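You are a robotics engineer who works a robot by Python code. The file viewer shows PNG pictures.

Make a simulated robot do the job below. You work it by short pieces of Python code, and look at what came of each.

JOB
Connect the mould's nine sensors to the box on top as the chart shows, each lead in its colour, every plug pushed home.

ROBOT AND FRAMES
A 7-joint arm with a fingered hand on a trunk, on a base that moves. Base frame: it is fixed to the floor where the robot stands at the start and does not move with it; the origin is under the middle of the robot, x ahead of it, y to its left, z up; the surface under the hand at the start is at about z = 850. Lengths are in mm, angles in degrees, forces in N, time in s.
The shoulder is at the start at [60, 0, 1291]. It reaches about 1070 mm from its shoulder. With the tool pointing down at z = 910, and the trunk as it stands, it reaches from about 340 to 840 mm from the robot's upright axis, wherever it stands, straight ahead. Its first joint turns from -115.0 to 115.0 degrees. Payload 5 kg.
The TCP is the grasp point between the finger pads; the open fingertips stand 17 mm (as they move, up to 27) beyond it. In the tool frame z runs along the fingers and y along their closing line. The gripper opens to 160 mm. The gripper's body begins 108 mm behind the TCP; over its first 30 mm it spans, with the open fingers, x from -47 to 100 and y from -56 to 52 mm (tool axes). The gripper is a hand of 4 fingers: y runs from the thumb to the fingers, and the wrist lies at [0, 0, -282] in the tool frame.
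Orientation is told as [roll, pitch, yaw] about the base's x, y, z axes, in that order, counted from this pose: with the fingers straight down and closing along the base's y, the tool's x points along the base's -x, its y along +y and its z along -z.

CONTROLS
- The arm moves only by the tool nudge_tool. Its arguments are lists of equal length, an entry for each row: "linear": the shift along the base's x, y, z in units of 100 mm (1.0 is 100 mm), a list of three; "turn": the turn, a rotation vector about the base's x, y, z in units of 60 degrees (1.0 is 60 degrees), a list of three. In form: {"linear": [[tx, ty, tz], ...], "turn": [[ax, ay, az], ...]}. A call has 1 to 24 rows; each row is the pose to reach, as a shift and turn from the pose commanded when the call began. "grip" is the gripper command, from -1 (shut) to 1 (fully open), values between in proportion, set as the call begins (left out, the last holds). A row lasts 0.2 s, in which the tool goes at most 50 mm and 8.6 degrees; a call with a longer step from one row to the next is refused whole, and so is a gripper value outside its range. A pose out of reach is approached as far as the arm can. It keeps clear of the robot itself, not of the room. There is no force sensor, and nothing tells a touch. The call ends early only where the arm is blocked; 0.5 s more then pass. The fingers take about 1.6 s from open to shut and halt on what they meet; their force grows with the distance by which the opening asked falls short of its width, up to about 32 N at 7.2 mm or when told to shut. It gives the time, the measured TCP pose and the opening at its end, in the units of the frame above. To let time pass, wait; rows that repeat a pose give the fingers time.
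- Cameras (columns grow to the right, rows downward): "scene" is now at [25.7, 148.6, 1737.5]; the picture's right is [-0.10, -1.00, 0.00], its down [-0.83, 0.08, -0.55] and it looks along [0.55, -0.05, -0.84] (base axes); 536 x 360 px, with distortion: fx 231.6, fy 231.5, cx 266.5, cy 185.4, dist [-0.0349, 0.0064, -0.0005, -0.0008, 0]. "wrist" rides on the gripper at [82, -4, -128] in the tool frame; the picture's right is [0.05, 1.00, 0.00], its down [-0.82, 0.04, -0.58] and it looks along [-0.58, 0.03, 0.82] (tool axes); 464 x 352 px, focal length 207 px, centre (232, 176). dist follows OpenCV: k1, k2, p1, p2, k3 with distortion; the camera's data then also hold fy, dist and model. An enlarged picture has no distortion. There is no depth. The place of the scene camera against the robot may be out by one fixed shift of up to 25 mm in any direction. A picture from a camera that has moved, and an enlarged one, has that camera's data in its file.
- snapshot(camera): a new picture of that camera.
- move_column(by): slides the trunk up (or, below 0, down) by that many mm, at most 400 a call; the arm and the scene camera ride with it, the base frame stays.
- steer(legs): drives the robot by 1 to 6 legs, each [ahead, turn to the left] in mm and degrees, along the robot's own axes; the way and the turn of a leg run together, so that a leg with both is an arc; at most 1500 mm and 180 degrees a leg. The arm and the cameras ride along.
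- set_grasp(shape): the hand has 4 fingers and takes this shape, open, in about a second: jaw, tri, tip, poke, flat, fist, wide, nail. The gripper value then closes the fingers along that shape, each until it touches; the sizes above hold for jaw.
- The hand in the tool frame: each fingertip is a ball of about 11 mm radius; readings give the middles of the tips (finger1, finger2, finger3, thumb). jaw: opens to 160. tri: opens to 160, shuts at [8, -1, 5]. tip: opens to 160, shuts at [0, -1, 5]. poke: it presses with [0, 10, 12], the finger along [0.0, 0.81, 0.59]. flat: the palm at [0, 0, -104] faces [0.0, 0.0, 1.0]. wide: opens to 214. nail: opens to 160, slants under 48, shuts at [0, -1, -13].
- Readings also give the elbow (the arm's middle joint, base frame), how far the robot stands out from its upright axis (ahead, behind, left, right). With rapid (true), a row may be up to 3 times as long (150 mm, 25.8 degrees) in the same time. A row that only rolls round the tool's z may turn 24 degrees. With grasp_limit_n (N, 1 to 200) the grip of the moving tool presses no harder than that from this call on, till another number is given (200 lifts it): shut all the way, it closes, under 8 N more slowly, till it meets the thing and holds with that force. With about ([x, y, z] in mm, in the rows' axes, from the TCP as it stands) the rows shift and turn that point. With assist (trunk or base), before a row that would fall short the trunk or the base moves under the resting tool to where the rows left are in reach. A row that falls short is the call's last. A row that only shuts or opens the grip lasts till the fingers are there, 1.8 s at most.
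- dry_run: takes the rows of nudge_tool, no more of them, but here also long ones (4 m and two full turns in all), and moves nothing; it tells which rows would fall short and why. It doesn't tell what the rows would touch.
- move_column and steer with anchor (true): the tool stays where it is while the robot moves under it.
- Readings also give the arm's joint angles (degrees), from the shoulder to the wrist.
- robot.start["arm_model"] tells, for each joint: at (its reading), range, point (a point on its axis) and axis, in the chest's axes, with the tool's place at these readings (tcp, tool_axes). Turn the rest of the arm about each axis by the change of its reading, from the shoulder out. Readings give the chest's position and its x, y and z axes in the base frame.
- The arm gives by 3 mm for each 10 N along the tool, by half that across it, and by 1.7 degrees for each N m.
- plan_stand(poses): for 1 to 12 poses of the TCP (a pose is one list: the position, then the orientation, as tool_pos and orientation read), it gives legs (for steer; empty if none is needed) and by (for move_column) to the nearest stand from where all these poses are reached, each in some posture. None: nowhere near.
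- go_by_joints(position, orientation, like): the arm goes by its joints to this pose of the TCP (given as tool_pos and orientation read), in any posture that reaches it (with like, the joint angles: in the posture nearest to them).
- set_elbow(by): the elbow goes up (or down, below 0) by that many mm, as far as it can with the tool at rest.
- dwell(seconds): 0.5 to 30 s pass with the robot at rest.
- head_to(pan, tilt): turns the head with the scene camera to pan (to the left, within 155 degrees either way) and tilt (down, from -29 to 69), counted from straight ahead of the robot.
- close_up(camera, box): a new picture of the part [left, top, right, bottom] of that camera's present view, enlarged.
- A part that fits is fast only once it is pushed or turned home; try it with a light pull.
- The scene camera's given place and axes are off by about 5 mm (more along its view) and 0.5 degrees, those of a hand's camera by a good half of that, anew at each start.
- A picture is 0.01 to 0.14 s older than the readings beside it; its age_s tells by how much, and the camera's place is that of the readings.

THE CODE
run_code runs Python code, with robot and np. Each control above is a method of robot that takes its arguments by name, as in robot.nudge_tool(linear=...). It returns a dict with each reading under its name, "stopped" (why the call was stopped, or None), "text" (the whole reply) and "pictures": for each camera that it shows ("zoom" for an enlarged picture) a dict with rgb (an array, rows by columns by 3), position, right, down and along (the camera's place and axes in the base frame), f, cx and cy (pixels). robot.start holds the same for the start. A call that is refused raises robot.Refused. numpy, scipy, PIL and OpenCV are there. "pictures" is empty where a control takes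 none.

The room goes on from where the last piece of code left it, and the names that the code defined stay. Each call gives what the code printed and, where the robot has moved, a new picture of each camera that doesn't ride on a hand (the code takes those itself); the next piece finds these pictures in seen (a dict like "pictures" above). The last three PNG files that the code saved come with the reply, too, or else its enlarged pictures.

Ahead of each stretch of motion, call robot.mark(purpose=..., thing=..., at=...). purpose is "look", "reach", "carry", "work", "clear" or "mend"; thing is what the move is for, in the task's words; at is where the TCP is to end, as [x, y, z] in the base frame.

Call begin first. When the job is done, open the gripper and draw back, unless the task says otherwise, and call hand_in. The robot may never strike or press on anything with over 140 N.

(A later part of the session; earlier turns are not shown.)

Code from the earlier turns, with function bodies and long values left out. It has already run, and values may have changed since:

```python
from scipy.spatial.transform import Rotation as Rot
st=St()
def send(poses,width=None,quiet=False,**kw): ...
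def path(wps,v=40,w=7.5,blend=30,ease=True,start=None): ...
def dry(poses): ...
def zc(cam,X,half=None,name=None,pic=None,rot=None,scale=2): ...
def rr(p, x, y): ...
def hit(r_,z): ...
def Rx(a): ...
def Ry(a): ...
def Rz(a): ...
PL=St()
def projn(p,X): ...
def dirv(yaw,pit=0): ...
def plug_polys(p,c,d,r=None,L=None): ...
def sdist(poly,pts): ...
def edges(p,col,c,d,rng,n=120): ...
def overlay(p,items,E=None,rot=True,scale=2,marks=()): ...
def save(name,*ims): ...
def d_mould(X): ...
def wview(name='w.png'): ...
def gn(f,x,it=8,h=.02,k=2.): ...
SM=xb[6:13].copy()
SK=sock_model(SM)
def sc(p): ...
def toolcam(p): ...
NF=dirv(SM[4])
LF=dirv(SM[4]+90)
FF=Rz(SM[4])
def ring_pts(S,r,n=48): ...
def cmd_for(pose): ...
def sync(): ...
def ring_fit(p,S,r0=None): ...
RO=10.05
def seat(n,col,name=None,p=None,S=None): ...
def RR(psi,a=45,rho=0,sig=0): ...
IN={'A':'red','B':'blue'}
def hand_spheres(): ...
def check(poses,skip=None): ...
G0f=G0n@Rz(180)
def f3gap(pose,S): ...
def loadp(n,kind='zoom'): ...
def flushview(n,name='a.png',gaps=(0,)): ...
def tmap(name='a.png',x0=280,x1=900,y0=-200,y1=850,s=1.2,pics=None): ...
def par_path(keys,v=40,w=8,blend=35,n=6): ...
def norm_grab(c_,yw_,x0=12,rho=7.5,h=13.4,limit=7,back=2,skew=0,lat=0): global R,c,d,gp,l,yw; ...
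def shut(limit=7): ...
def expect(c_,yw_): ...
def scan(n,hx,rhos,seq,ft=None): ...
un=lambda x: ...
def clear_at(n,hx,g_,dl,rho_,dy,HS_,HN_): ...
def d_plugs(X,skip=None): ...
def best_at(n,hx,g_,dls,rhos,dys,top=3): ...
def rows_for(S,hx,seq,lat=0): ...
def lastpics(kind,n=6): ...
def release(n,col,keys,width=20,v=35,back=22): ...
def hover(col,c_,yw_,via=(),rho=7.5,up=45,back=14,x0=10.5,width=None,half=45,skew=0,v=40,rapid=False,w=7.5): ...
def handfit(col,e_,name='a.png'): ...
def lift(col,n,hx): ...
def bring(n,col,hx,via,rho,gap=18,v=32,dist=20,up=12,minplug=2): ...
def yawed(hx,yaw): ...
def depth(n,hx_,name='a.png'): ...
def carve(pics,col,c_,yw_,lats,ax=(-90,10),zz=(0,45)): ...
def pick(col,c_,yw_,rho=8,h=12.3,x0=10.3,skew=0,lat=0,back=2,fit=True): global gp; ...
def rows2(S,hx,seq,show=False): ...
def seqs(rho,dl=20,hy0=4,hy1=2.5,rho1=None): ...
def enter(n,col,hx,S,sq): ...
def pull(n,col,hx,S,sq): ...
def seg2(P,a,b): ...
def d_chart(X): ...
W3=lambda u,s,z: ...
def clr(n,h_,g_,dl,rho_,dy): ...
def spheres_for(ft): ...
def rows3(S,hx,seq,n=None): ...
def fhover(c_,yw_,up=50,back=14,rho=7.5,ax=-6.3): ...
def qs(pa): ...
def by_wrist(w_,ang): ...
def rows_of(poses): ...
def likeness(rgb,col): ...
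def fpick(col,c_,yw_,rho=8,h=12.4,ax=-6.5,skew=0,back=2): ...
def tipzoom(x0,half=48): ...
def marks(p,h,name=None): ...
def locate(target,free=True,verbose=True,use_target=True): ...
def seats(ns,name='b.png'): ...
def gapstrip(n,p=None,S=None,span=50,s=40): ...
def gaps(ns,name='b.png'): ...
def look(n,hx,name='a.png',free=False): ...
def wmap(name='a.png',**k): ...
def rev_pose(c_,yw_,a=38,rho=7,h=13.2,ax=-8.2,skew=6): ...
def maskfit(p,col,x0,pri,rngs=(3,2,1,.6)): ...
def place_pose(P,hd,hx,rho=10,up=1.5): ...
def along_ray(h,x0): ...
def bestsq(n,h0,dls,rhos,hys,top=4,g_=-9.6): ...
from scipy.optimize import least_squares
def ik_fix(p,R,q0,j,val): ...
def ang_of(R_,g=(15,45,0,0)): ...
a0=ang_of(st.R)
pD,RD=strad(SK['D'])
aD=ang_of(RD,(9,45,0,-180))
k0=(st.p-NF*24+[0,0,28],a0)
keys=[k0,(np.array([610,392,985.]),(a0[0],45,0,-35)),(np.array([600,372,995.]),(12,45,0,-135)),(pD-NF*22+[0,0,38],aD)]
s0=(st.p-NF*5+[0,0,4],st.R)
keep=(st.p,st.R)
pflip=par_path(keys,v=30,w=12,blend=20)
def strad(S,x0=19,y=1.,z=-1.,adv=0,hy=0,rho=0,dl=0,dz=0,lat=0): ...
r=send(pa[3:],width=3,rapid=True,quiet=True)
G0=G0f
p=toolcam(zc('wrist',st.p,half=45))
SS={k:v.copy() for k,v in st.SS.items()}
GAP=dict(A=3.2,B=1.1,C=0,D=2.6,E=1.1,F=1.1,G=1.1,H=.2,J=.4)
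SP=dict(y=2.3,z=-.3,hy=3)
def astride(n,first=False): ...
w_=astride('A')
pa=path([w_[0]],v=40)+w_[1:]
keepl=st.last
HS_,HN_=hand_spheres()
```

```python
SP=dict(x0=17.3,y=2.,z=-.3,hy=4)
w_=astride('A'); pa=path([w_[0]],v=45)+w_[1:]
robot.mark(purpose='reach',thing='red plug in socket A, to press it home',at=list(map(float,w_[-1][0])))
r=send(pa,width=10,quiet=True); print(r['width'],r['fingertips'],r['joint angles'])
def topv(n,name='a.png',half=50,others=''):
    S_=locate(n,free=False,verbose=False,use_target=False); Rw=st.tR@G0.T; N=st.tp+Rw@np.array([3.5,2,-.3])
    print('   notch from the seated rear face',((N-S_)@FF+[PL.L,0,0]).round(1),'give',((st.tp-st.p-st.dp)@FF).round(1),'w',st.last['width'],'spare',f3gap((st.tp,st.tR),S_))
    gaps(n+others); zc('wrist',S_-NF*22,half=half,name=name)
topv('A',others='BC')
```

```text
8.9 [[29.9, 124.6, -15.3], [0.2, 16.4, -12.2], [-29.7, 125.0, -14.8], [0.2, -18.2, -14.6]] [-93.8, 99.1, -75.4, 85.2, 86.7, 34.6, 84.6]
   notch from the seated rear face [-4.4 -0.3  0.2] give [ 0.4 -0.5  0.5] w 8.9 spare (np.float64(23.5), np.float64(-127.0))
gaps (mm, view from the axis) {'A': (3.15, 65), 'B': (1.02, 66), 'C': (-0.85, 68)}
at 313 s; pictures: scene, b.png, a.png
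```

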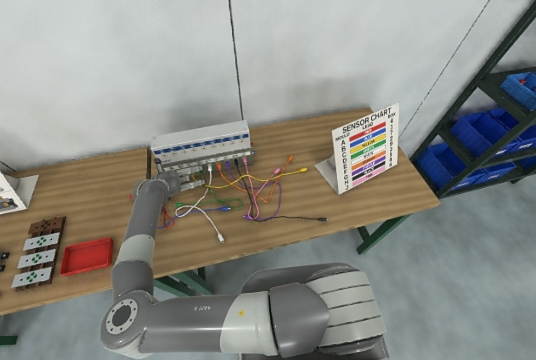

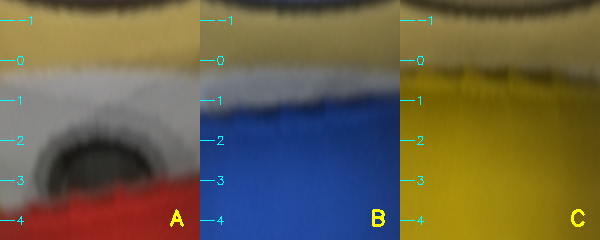

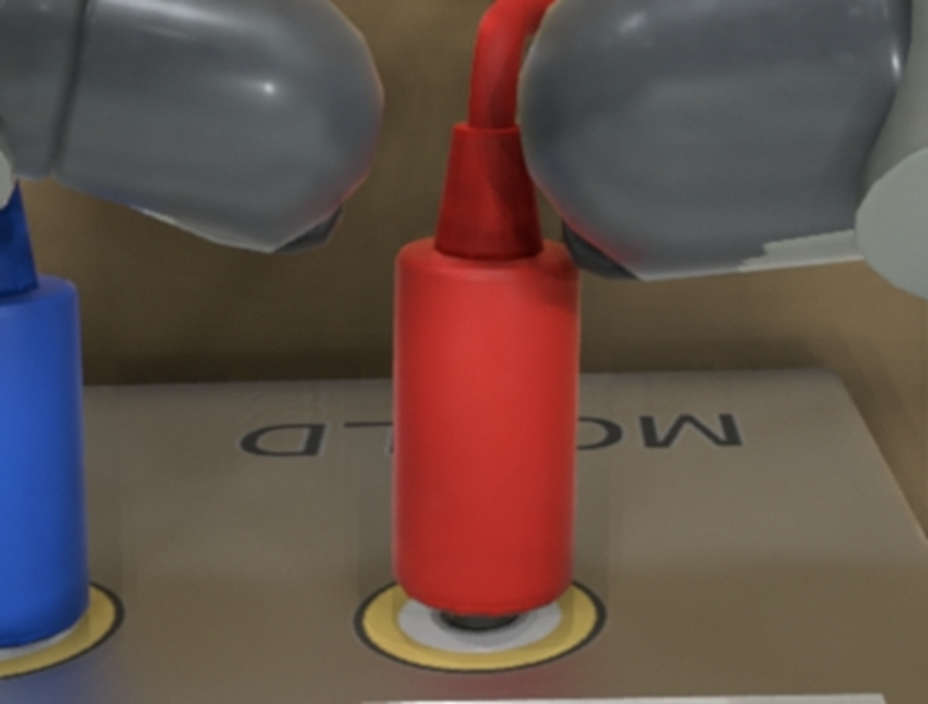

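```python
def prow(n,advs,**k): return [cmd_for(strad(SS[n],adv=a,**{**SP,**{kk:vv*max(a,0) for kk,vv in k.items()}})) for a in advs]
robot.mark(purpose='work',thing='press red plug home in socket A',at=list(map(float,prow('A',[0])[0][0])))
g=w_[-1]
r=send([(g[0]-NF*.6,g[1])]*2+prow('A',[-4.5,-2.5,0,2.5,5]),width=0,grasp_limit_n=10,quiet=True); print(r['fingertips'])
topv('A',others='BC')
```

```text
[[30.0, 101.0, 2.2], [0.1, 10.0, -11.0], [-30.4, 106.1, -0.6], [0.4, -12.7, -14.1]]
   notch from the seated rear face [-0.5 -0.1 -0.3] give [-6.8 -0.2 -0.6] w 0.2 spare (np.float64(5.5), np.float64(-104.0))
gaps (mm, view from the axis) {'A': (2.15, 67), 'B': (0.97, 68), 'C': (0.35, 69)}
at 316 s; pictures: scene, b.png, a.png
```

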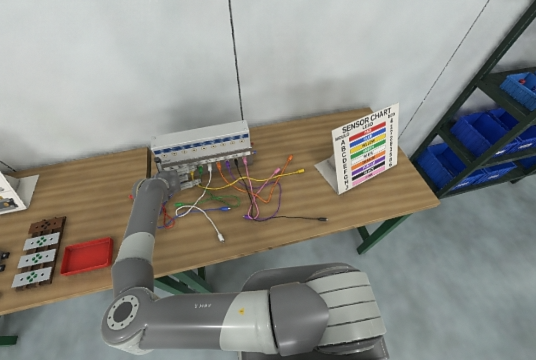

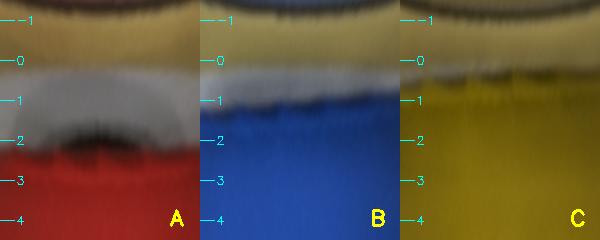

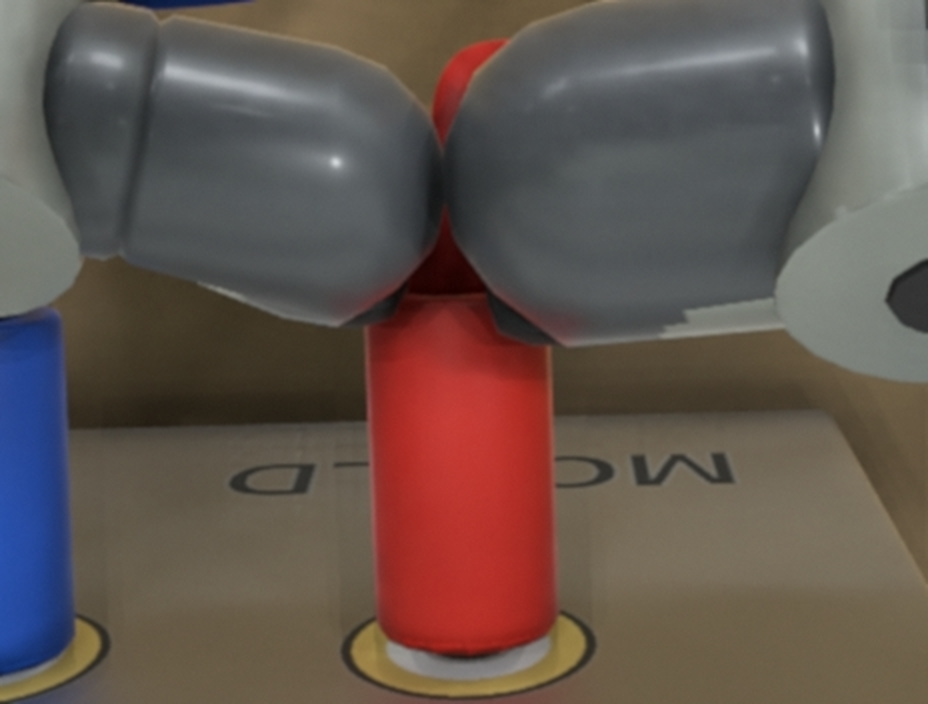

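```python
S_=locate('A',free=False,verbose=False,use_target=False)
zc('wrist',S_-NF*30,half=22,name='a.png',scale=2)
x=seat('A','red',name='b.png')
for n in 'BCD': seat(n,IN[n])
p=sc(zc('scene',SK['D']-NF*20,half=30,name='c.png'))
```

```text
seat A red gap -0.96 yaw 0.2 pitch -0.3 res 0.20 95 ring ([1.22, 5.25, 9.62], 47)
seat B blue gap -1.83 yaw -1.9 pitch 0.4 res 0.16 103 ring ([2.81, 5.31, 9.62], 18)
seat C yellow gap -1.61 yaw -4.2 pitch -4.4 res 0.18 88 ring None
seat D green gap 1.18 yaw -0.1 pitch 0.0 res 0.01 3 ring None
at 316 s; pictures: a.png, b.png, c.png
```

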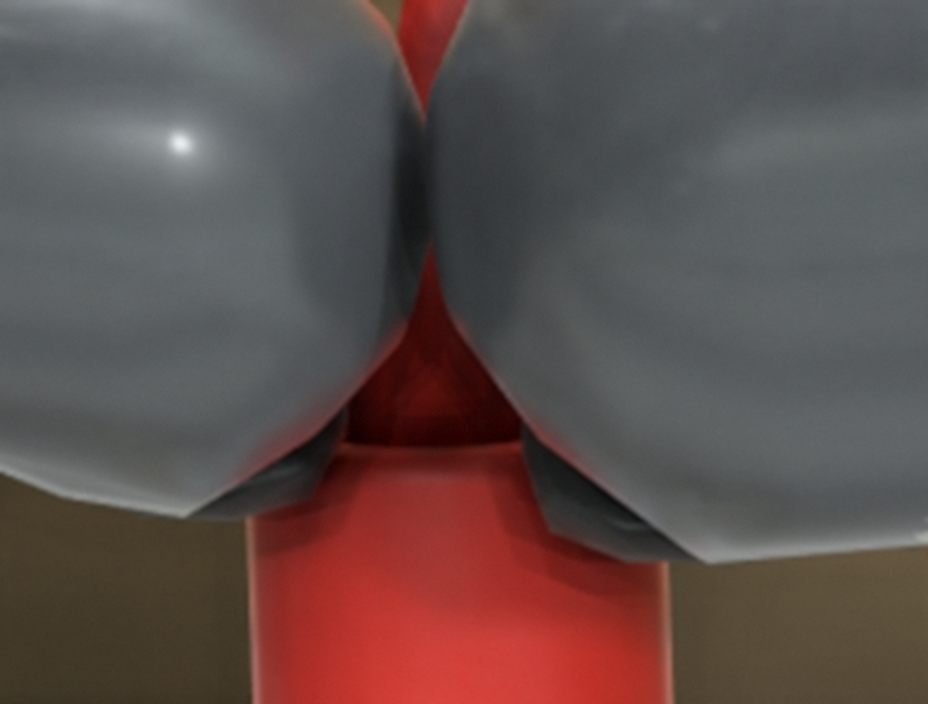

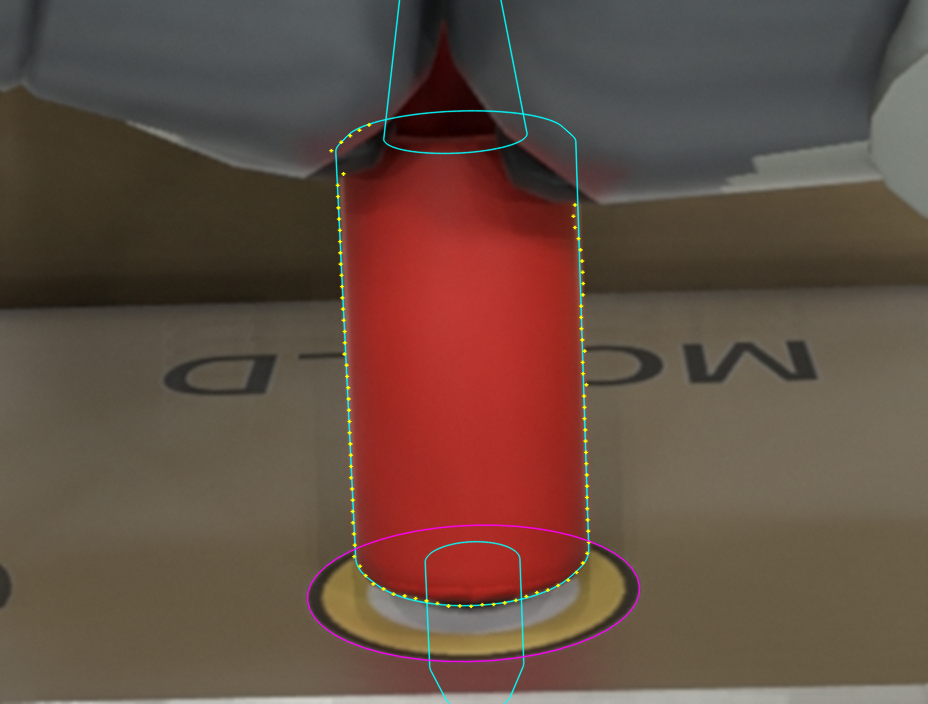

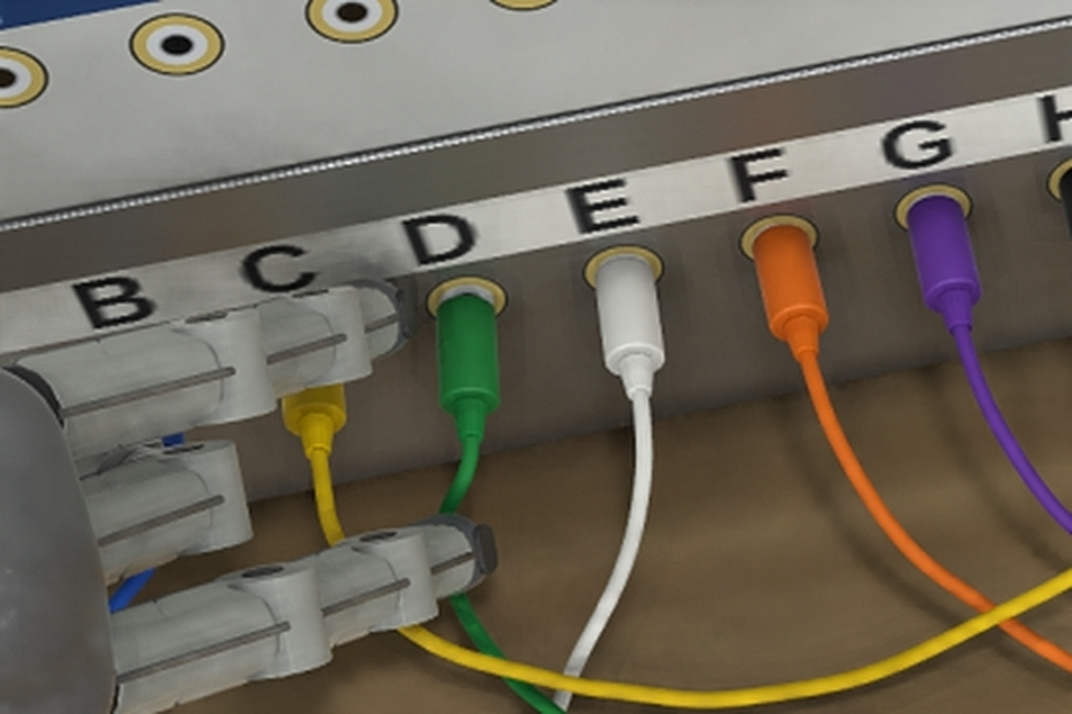

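```python
def droop(n,gtop,pic=None,show=False):
    p=sc(zc('scene',SK[n]-NF*12,half=12 if False else 44.7,pic=pic)); q=ring_fit(p,SK[n]); 
    if q is None: print(n,'no ring'); return
    q=ring_fit(p,q[0]); S=q[0]; col=IN[n]
    def un(x):
        d_=dirv(SM[4]+x[0],x[1]); g=gtop-7.1*np.sin(np.radians(x[1])); return S+NF*5-d_*(5+g+PL.L/2),d_
    x=np.zeros(3)
    for rg in (2.5,1.5,.8):
        E=edges(p,col,*un(x),max(2,rg*p['f']/900),n=200)
        x,sd,rs_=gn(lambda x:np.r_[sdist(plug_polys(p,*un(x))[0],E)-x[2],x[:2]/20,x[2]/.5],x,h=.1,k=.4)
    print(n,'top gap',gtop,'yaw %.1f pitch(nose up) %.1f  edge %.2f'%tuple(x),'sd',sd.round(2),'centre gap %.2f'%(gtop-7.1*np.sin(np.radians(x[1]))),'ring',q[1].round(2),q[2],len(E),'res %.2f'%np.median(np.abs(rs_)))
    return overlay(p,[un(x)],E,marks=[ring_pts(S,RO)])
ps=robot.snapshot(camera='scene')['pictures']['scene']
ims=[droop(n,GAP[n],ps) for n in 'DEFGHJ']
save('a.png',ims[2]); save('b.png',ims[5])
```

```text
D no ring
E no ring
F no ring
G no ring
H no ring
J no ring
Traceback (most recent call last):
  File "code233", line 15, in <module>
    save('a.png',ims[2]); save('b.png',ims[5])
    ~~~~^^^^^^^^^^^^^^^^
  File "code12", line 79, in save
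    def save(name,*ims): Image.fromarray(np.concatenate(ims,1)).save(name)
                                         ~~~~~~~~~~~~~~^^^^^^^
ValueError: zero-dimensional arrays cannot be concatenated
at 316 s; pictures: 2342_zoom.png, 2343_zoom.png, 2344_zoom.png
```

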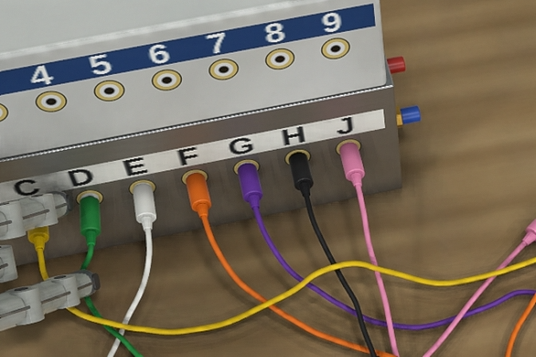

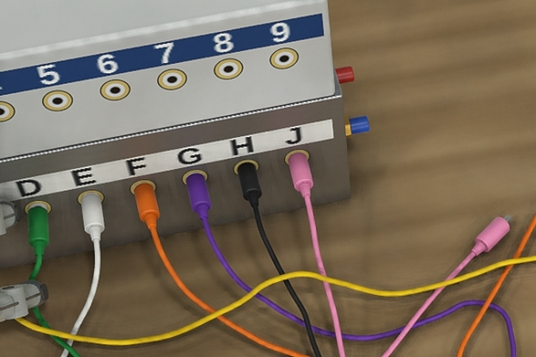

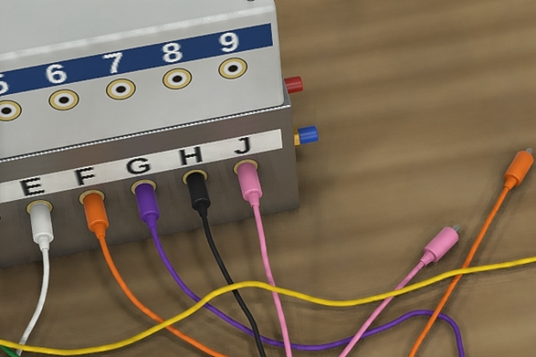

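```python
def droop(n,gtop,pic=None):
    p=sc(zc('scene',SK[n]-NF*12,half=30,pic=pic)); col=IN[n]
    def un(x):
        S=SK[n]+LF*x[3]+[0,0,x[4]]; d_=dirv(SM[4]+x[0],x[1]); g=gtop-7.1*np.sin(np.radians(x[1])); return S+NF*5-d_*(5+g+PL.L/2),d_
    x=np.zeros(5)
    for rg in (3,2,1.2,.8):
        E=edges(p,col,*un(x),max(2,rg*p['f']/900),n=200)
        x,sd,rs_=gn(lambda x:np.r_[sdist(plug_polys(p,*un(x))[0],E)-x[2],x[:2]/20,x[2]/.5,x[3:]/10],x,h=.1,k=.6)
    print(n,'top gap',gtop,'yaw %.1f pitch(nose up) %.1f  edge %.2f shift %.1f %.1f'%tuple(x),'sd',sd.round(2),len(E),'res %.2f'%np.median(np.abs(rs_)))
    im=overlay(p,[un(x)],E,scale=4); u,v=projn(p,un(x)[0])[0]; H,W=p['rgb'].shape[:2]
    return im,(u,v)
ps=robot.snapshot(camera='scene')['pictures']['scene']
ims=[droop(n,GAP[n],ps) for n in 'DEFGHJ']
print(ims[0][0].shape)
save('a.png',*[im[im.shape[0]//2-250:im.shape[0]//2+250,im.shape[1]//2-140:im.shape[1]//2+140] for im,_ in ims])
```

```text
D top gap 2.6 yaw -6.2 pitch(nose up) 11.1  edge -0.34 shift -0.2 0.6 sd [0.7 2.6 0.1 0.1 0.2] 174 res 0.15
E top gap 1.1 yaw -1.9 pitch(nose up) 8.1  edge -0.21 shift -0.1 1.0 sd [0.4 2.2 0.1 0.1 0.3] 158 res 0.12
F top gap 1.1 yaw 2.3 pitch(nose up) -0.4  edge -0.02 shift 0.0 0.7 sd [0.3 1.4 0.1 0.1 0.3] 172 res 0.10
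G top gap 1.1 yaw 0.6 pitch(nose up) 3.4  edge -0.10 shift -0.0 0.8 sd [0.3 1.7 0.1 0.1 0.2] 174 res 0.10
H top gap 0.2 yaw -0.0 pitch(nose up) -4.7  edge -0.59 shift 0.1 0.3 sd [0.9 8.5 0.2 0.2 0.8] 56 res 0.07
J top gap 0.4 yaw -0.1 pitch(nose up) 3.1  edge -0.09 shift 0.1 0.9 sd [0.3 1.7 0.1 0.1 0.2] 174 res 0.10
(1428, 2144, 3)
at 316 s; pictures: a.png
```

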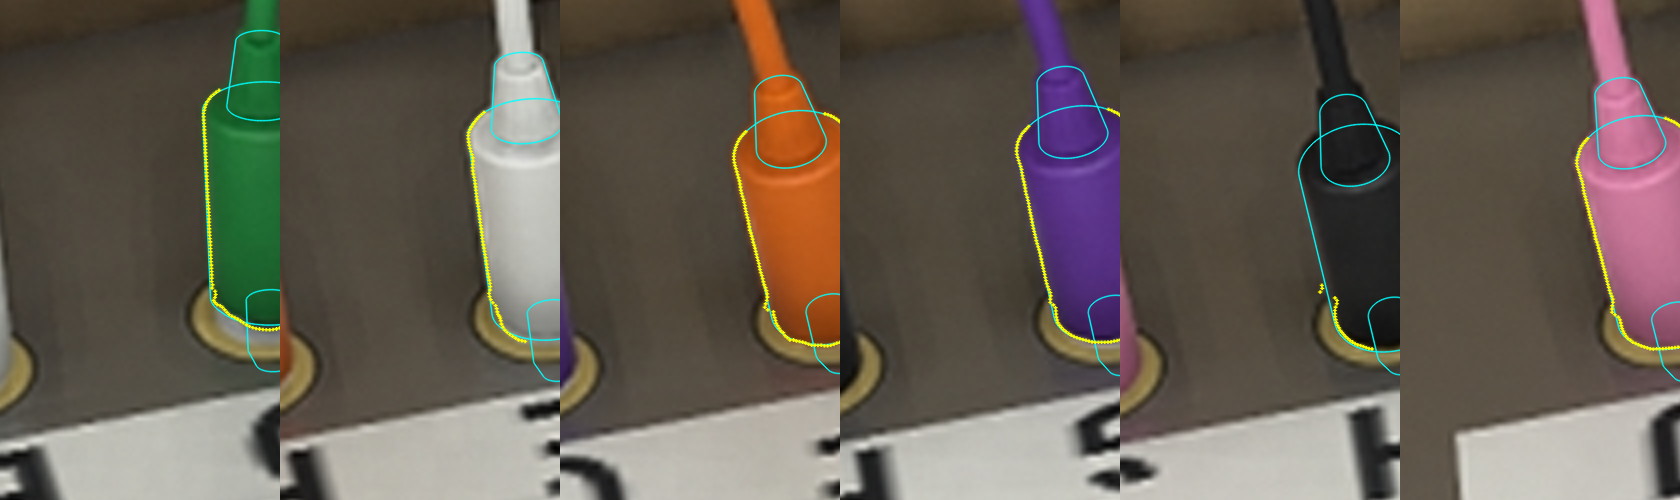

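```python
rw=[cmd_for(strad(SS['A'],adv=a,dz=z,**SP)) for a,z in ((5.2,1.5),(5.5,3),(5.8,4))]
r=send(rw,quiet=True); print(r['fingertips'])
topv('A',others='BC')
```

```text
[[30.1, 95.1, 4.8], [0.4, 7.0, -13.3], [-30.1, 100.4, 2.4], [0.4, -11.7, -14.5]]
   notch from the seated rear face [4.8 0.7 3.8] give [-2.   0.7 -0. ] w 0.2 spare (np.float64(-1.4), np.float64(-98.0))
gaps (mm, view from the axis) {'A': (1.65, 69), 'B': (0.92, 70), 'C': (0.45, 72)}
at 317 s; pictures: scene, b.png, a.png
```

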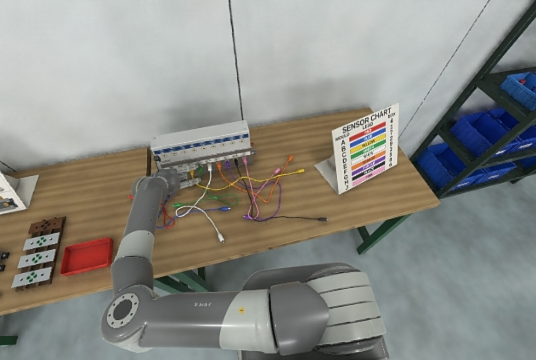

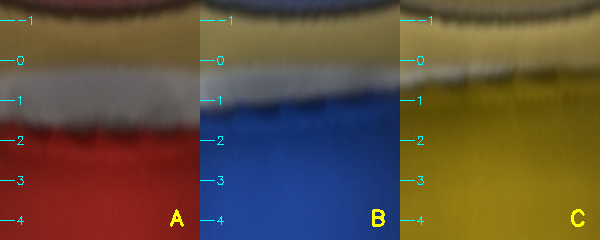

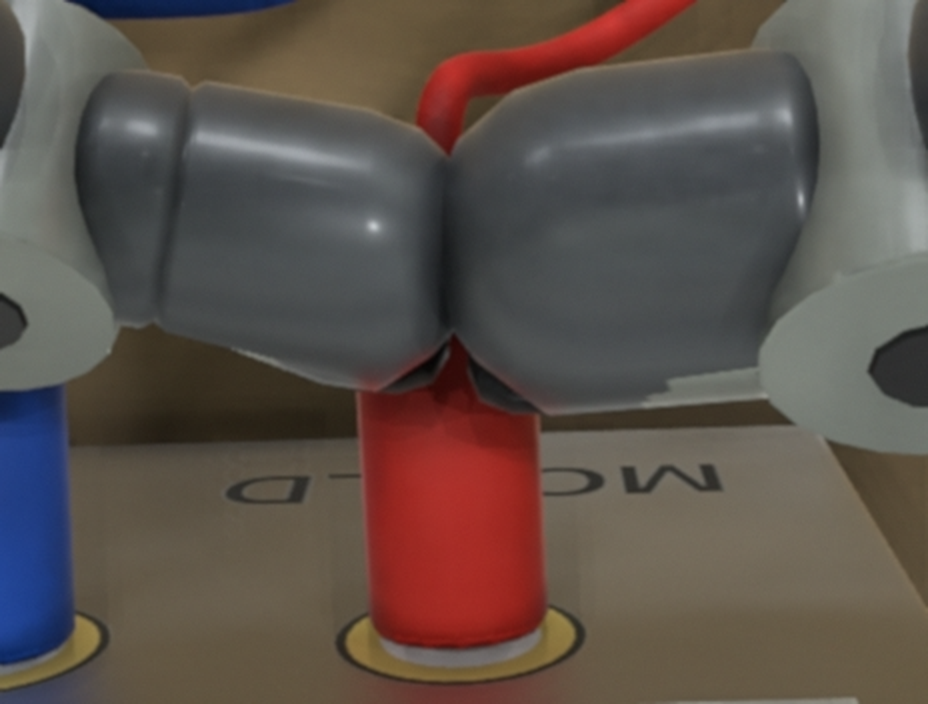

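```python
p0,Rk=st.p.copy(),st.R.copy()
RJ=FF@Ry(-5)@G0f
robot.mark(purpose='mend',thing='red plug in socket A, change to the pads to press it',at=list(map(float,p0-NF*32+[0,0,48])))
pa=[(p0-NF*4+[0,0,3],Rk)]+path([(p0-NF*32+[0,0,48],RJ)],start=(p0-NF*4+[0,0,3],Rk),v=25)
r=send(pa,quiet=True,width=8,grasp_limit_n=200)
r=robot.set_grasp(shape='jaw'); st.last=r; print(r['width'],r['fingertips'])
S=locate('A'); gaps('ABCDEFG'); wview()
```

```text
159.9 [[29.8, 92.6, 6.0], [0.1, 87.8, 6.6], [-29.7, 90.1, 6.2], [0.4, -87.9, 6.0]]
socket A shift [-0.17, 0.73, -0.74, -0.12, 0.01, -0.07] sd [0.06, 0.03, 0.08] {'A': (29, [0.7, -1.1]), '1': (48, [1.0, -0.8]), 'B': (30, [0.7, -1.1]), '2': (48, [0.9, -0.8]), 'C': (43, [0.5, -1.1]), '3': (48, [0.8, -0.8]), 'D': (17, [0.4, -1.0]), 'F': (16, [-0.1, -1.1]), 'G': (14, [-0.5, -1.2])}
gaps (mm, view from the axis) {'A': (1.45, 62), 'B': (1.02, 63), 'C': (0.55, 64), 'D': (1.72, 66), 'E': (-0.4, 68), 'F': (1.17, 70), 'G': (0.97, 72)}
at 320 s; pictures: scene, b.png, w.png
```

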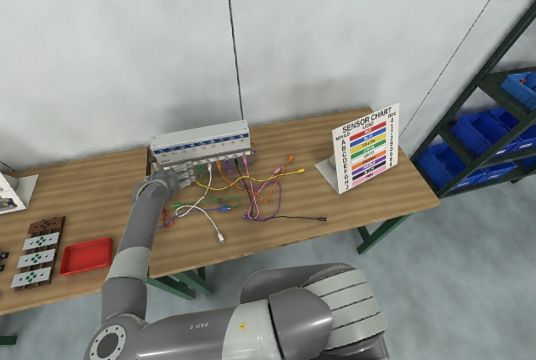

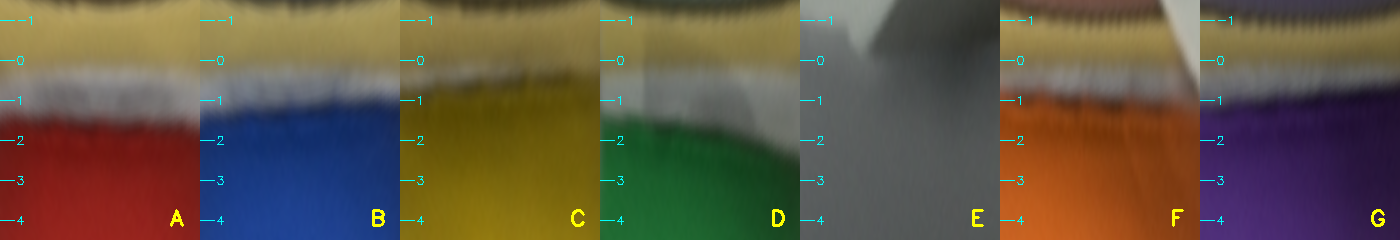

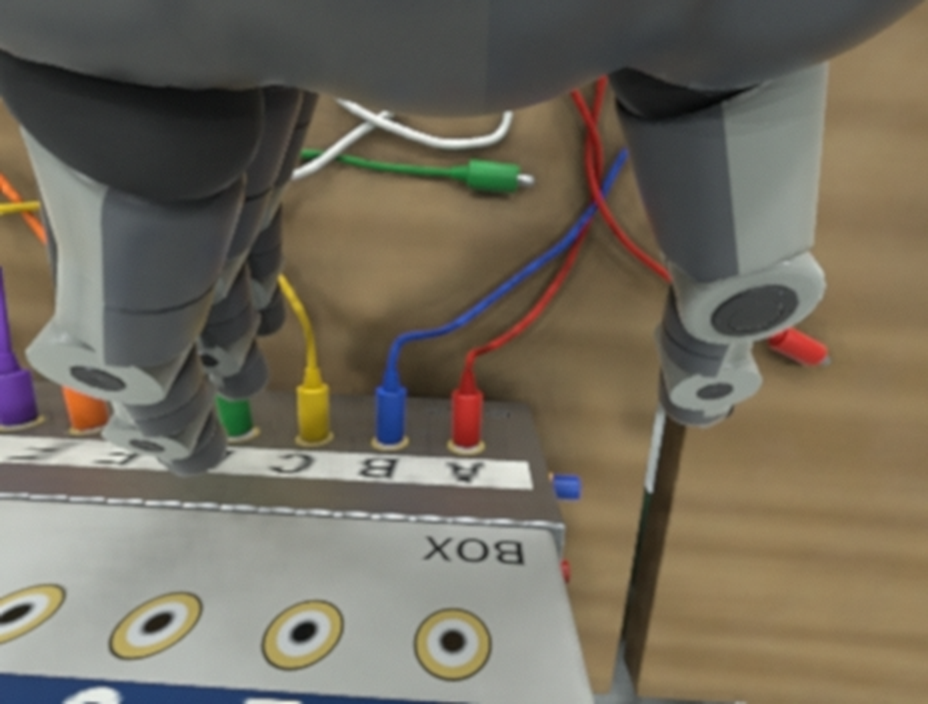

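```python
SS={k:v.copy() for k,v in st.SS.items()}; sync()
AJ=50
def jpose(S,adv=0,dz=0,lat=0,hy=0,rho=0,ball=(0,-1,5.2),back=8.2):
    """flipped jaw: the middle between the pads' centres `back` mm behind a seated plug's rear face"""
    R_=FF@Rx(-rho)@Rz(-hy)@Ry(-(AJ-45))@G0f
    return S-NF*(PL.L+back-adv)+LF*lat+[0,0,dz]-R_@np.array(ball,float),R_
g=cmd_for(jpose(SS['A'],adv=-6,dz=38))
robot.mark(purpose='reach',thing='red plug in socket A, to press it home',at=list(map(float,jpose(SS['A'])[0])))
print(st.p,g[0])
pa=path([g],v=3.2,ease=False)
r=send(pa[:8] if len(pa)<=8 else path([g],v=np.linalg.norm(g[0]-st.p)/7.5,ease=False),width=8,quiet=True); print(r['width'],r['fingertips'])
wview(); zc('wrist',st.p+NF*10,half=60,name='a.png');
```

```text
[621.9 476.9 964.4] [632.2 479.3 953.9]
27.6 [[30.2, 19.5, 7.5], [0.4, 18.7, 5.8], [-29.8, 17.5, 6.9], [0.5, -34.0, 3.2]]
at 322 s; pictures: scene, w.png, a.png
```

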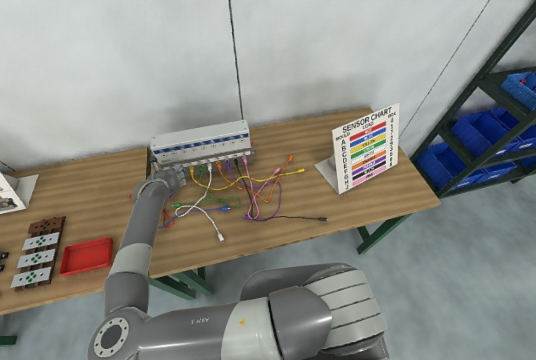

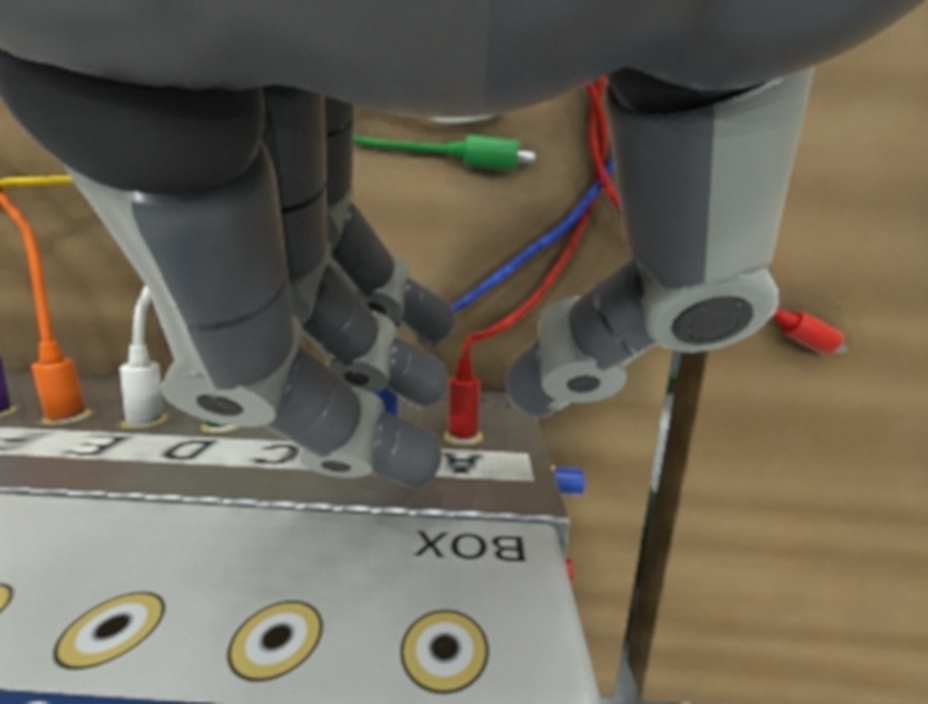

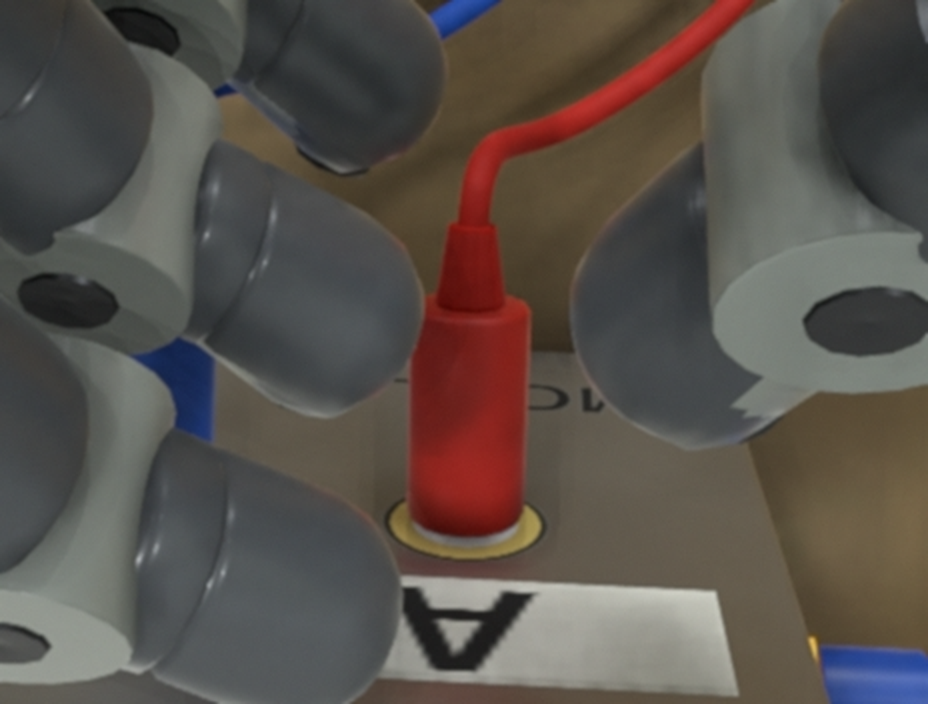

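```python
r=robot.snapshot(camera='wrist'); print(r['text']); 
zc('wrist',st.p+NF*10,half=60,name='a.png');
```

```text
taken
at 322 s; pictures: a.png
```

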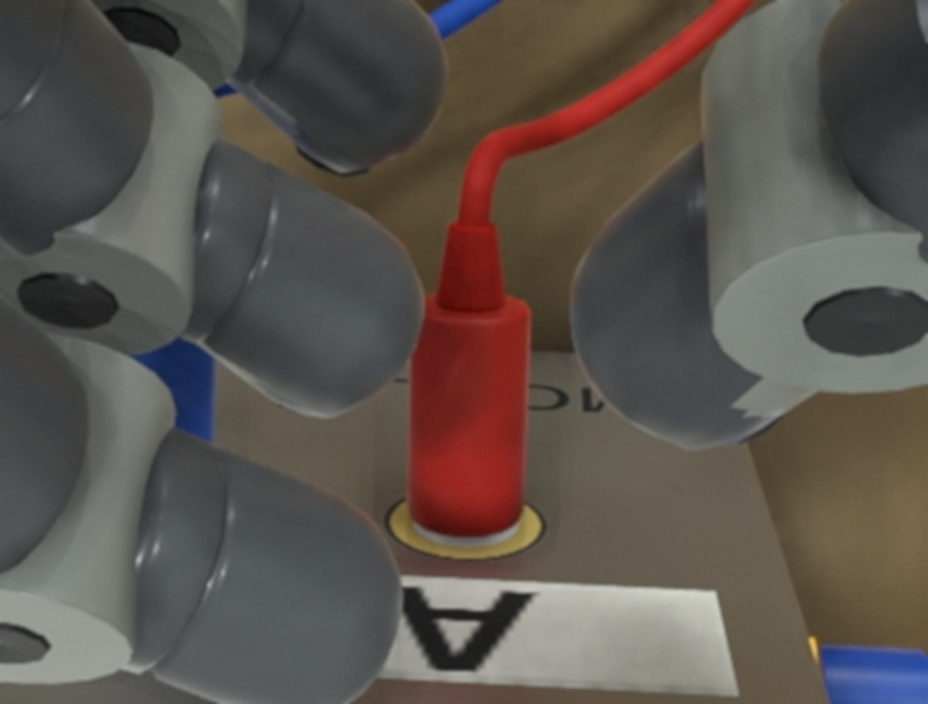

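```python
AJ=47
g=cmd_for(jpose(SS['A'],adv=-5,dz=20,ball=(0,-2,5.2)))
r=send(path([g],v=9,ease=False),quiet=True); print(r['width'],r['fingertips'],r['time'] if 'time' in r else '')
zc('wrist',st.p+NF*10,half=60,name='a.png'); wview();
```

```text
9.2 [[29.7, 12.5, 5.5], [0.7, 14.4, 6.1], [-30.4, 14.2, 5.5], [0.0, -16.4, 3.3]]
at 323 s; pictures: scene, a.png, w.png
```

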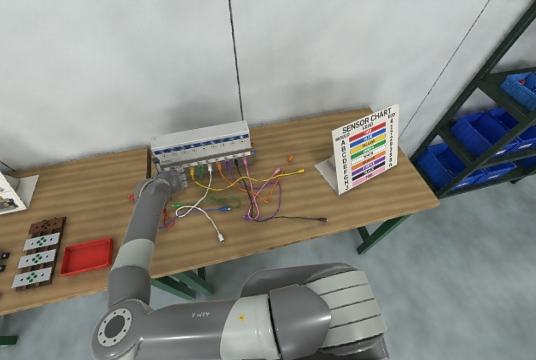

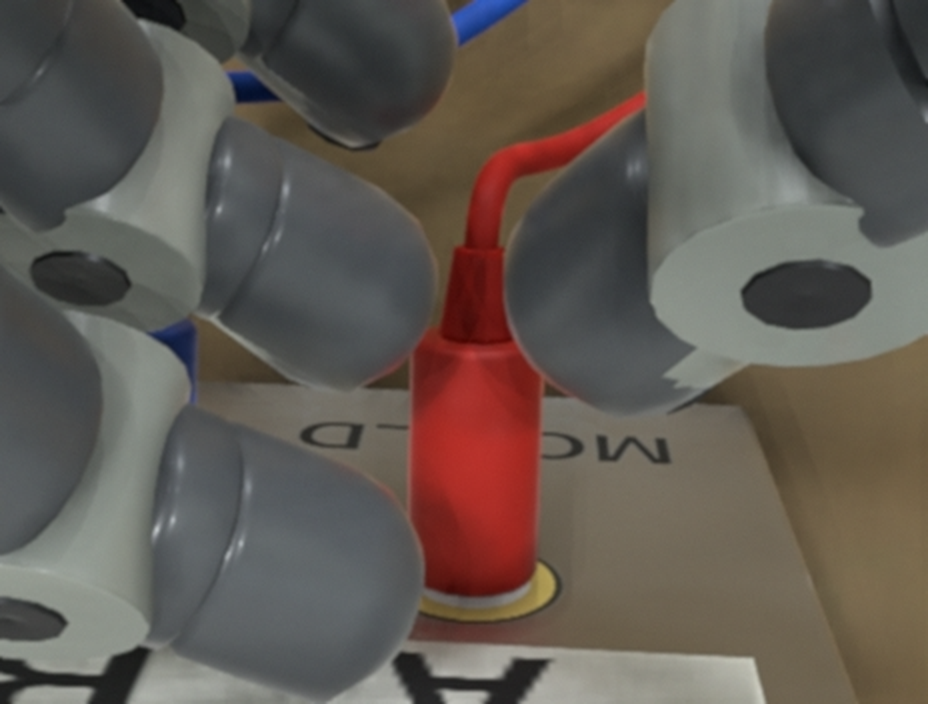

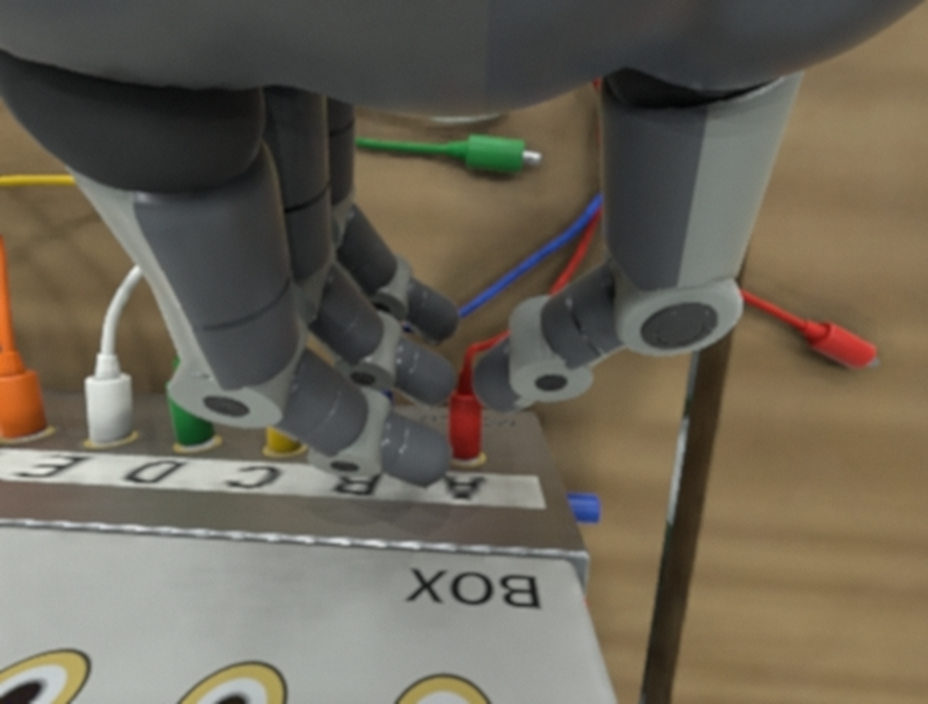

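```python
BALL=(0,-.6,4.7)
def jrows(n,seq): return [cmd_for(jpose(SS[n],adv=a,dz=z,lat=l_,ball=BALL,back=8.3)) for a,z,l_ in seq]
def jv(n,others='',name='a.png',half=50):
    S_=locate(n,free=False,verbose=False,use_target=False); N=st.tp+st.tR@np.array(BALL)
    print('   pads from their seated place',((N-S_)@FF+[PL.L+8.3,0,0]).round(1),'give',((st.tp-st.p-st.dp)@FF).round(1),'w',st.last['width'],st.last['fingertips'],'front finger',f3gap((st.tp,st.tR),S_)[0])
    gaps(n+others); 
    if name: zc('wrist',S_-NF*22,half=half,name=name)
sync()
robot.mark(purpose='work',thing='press red plug home in socket A',at=list(map(float,jrows('A',[(0,0,0)])[0][0])))
r=send(jrows('A',[(-5,8,0),(-4,0,0),(-3,-2,0),(-.5,-2,0),(2.5,-1,0),(5,0,0),(6.5,.5,0)]),quiet=True)
jv('A','BC')
```

```text
pads from their seated place [ 0.9  0.8 -1.1] give [-5.1  1.6 -0.2] w 8.8 [[29.8, 14.4, 6.0], [-0.2, 14.6, 5.7], [-29.3, 15.3, 5.7], [0.6, -16.5, 3.8]] front finger 2.7
gaps (mm, view from the axis) {'A': (1.05, 63), 'B': (1.92, 64), 'C': (0.42, 66)}
at 325 s; pictures: scene, b.png, a.png
```

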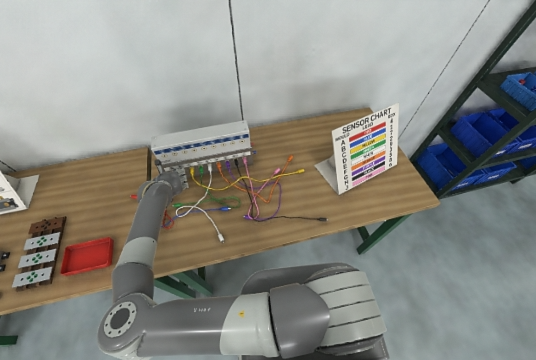

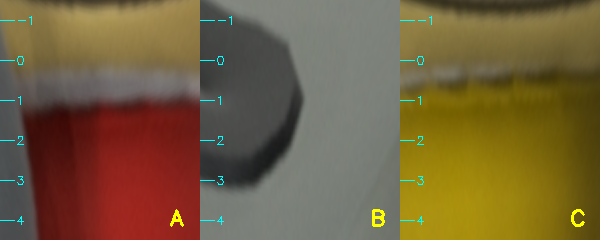

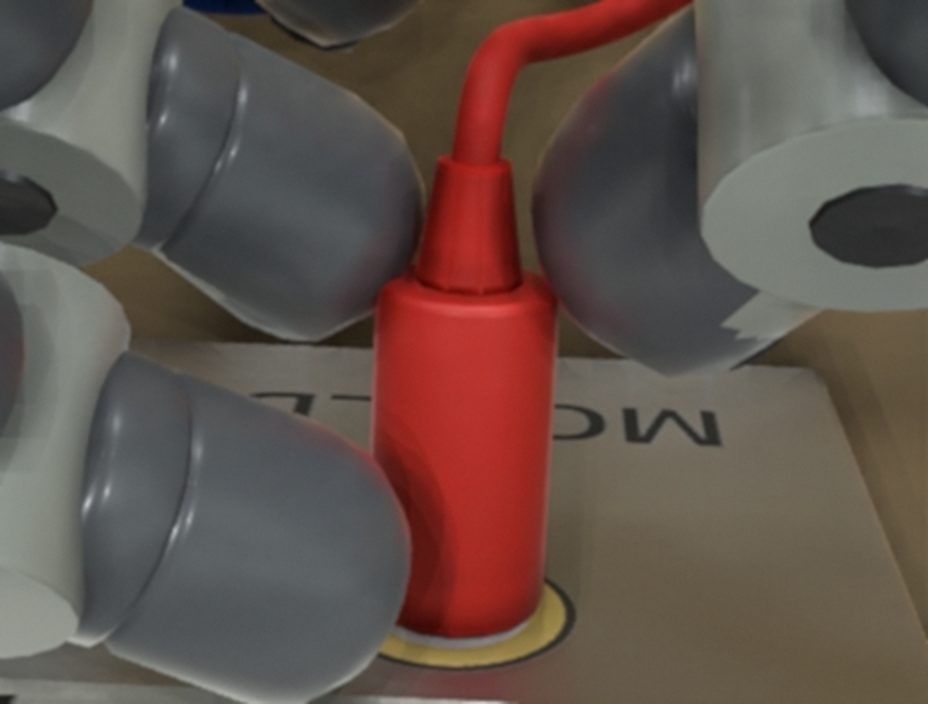

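```python
r=send(jrows('A',[(6.8,1.8,-.4),(7.2,3,-.8)]),quiet=True)
jv('A','C')
```

```text
pads from their seated place [ 0.3  0.7 -0.1] give [-6.6  1.8 -1.8] w 7.0 [[29.8, 14.4, 6.0], [-0.2, 14.9, 7.0], [-30.6, 15.1, 6.9], [0.6, -16.5, 3.8]] front finger 3.2
gaps (mm, view from the axis) {'A': (0.92, 63), 'C': (0.45, 66)}
at 326 s; pictures: scene, b.png, a.png
```

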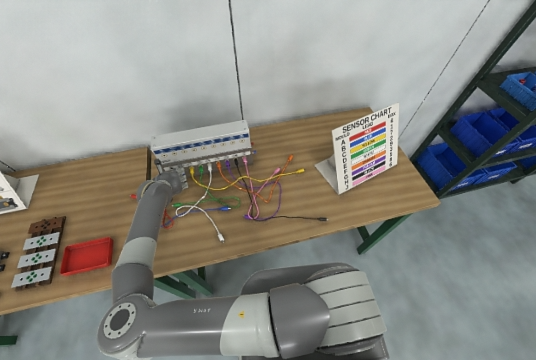

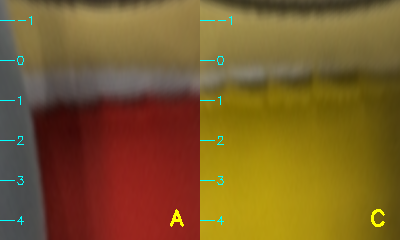

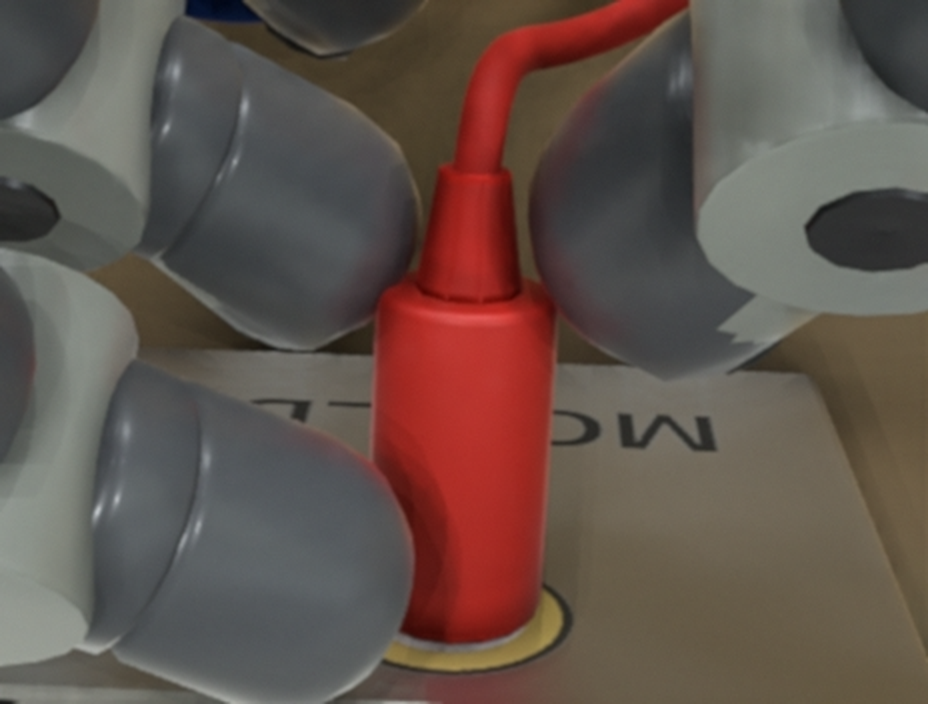

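```python
r=send(jrows('A',[(8.7,2.6,-1.),(10.4,2.4,-1.3)]),quiet=True)
jv('A','C')
```

```text
pads from their seated place [ 0.7  0.7 -0.2] give [-10.1   2.1  -0.8] w 8.1 [[30.4, 12.8, 6.1], [0.4, 15.2, 6.5], [-30.8, 13.7, 5.7], [0.6, -16.5, 3.8]] front finger 2.4
gaps (mm, view from the axis) {'A': (0.75, 63), 'C': (0.42, 66)}
at 327 s; pictures: scene, b.png, a.png
```

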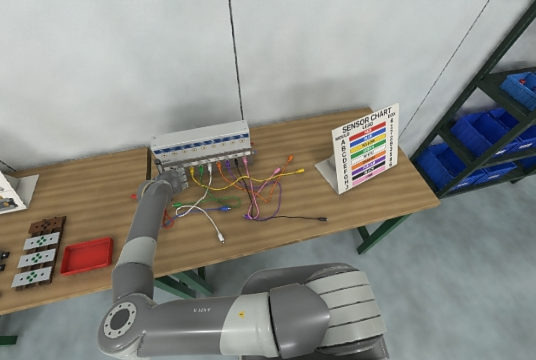

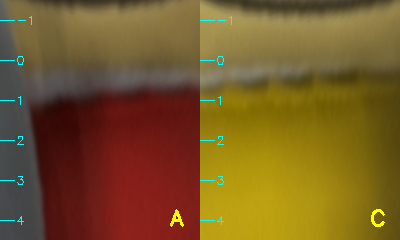

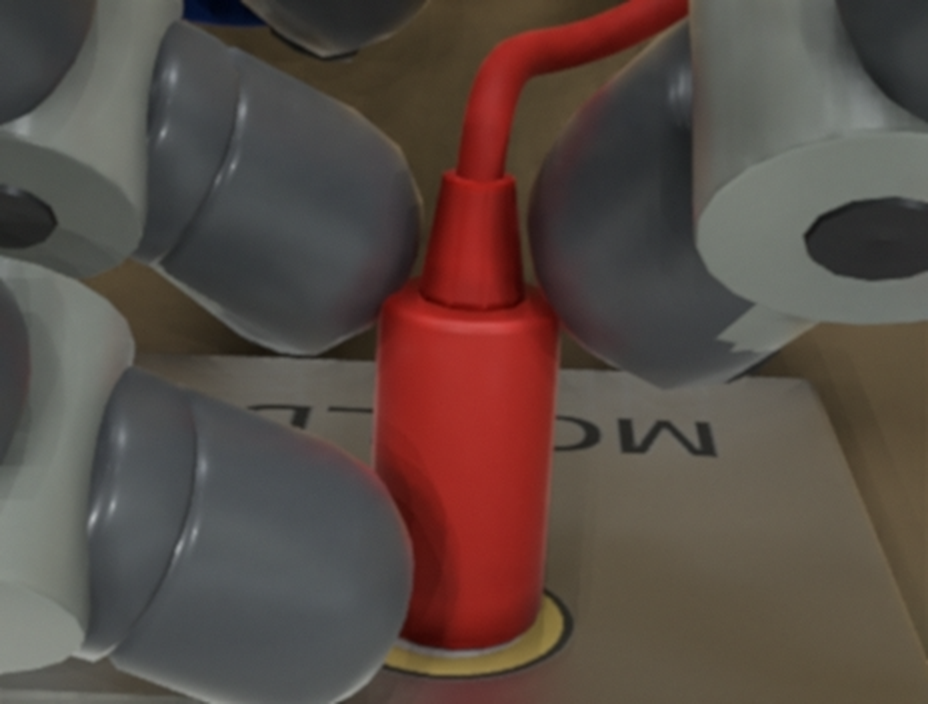

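```python
r=send(jrows('A',[(10.4,3.3,-2.2),(10.4,4.2,-3.)]),quiet=True)
jv('A','C')
```

```text
pads from their seated place [0.6 0.4 0.1] give [-10.5   3.4  -2.9] w 7.6 [[30.4, 12.8, 6.1], [0.4, 15.2, 6.5], [-30.6, 15.6, 6.8], [0.6, -16.5, 3.8]] front finger 2.4
gaps (mm, view from the axis) {'A': (0.77, 63), 'C': (0.45, 66)}
at 327 s; pictures: scene, b.png, a.png
```

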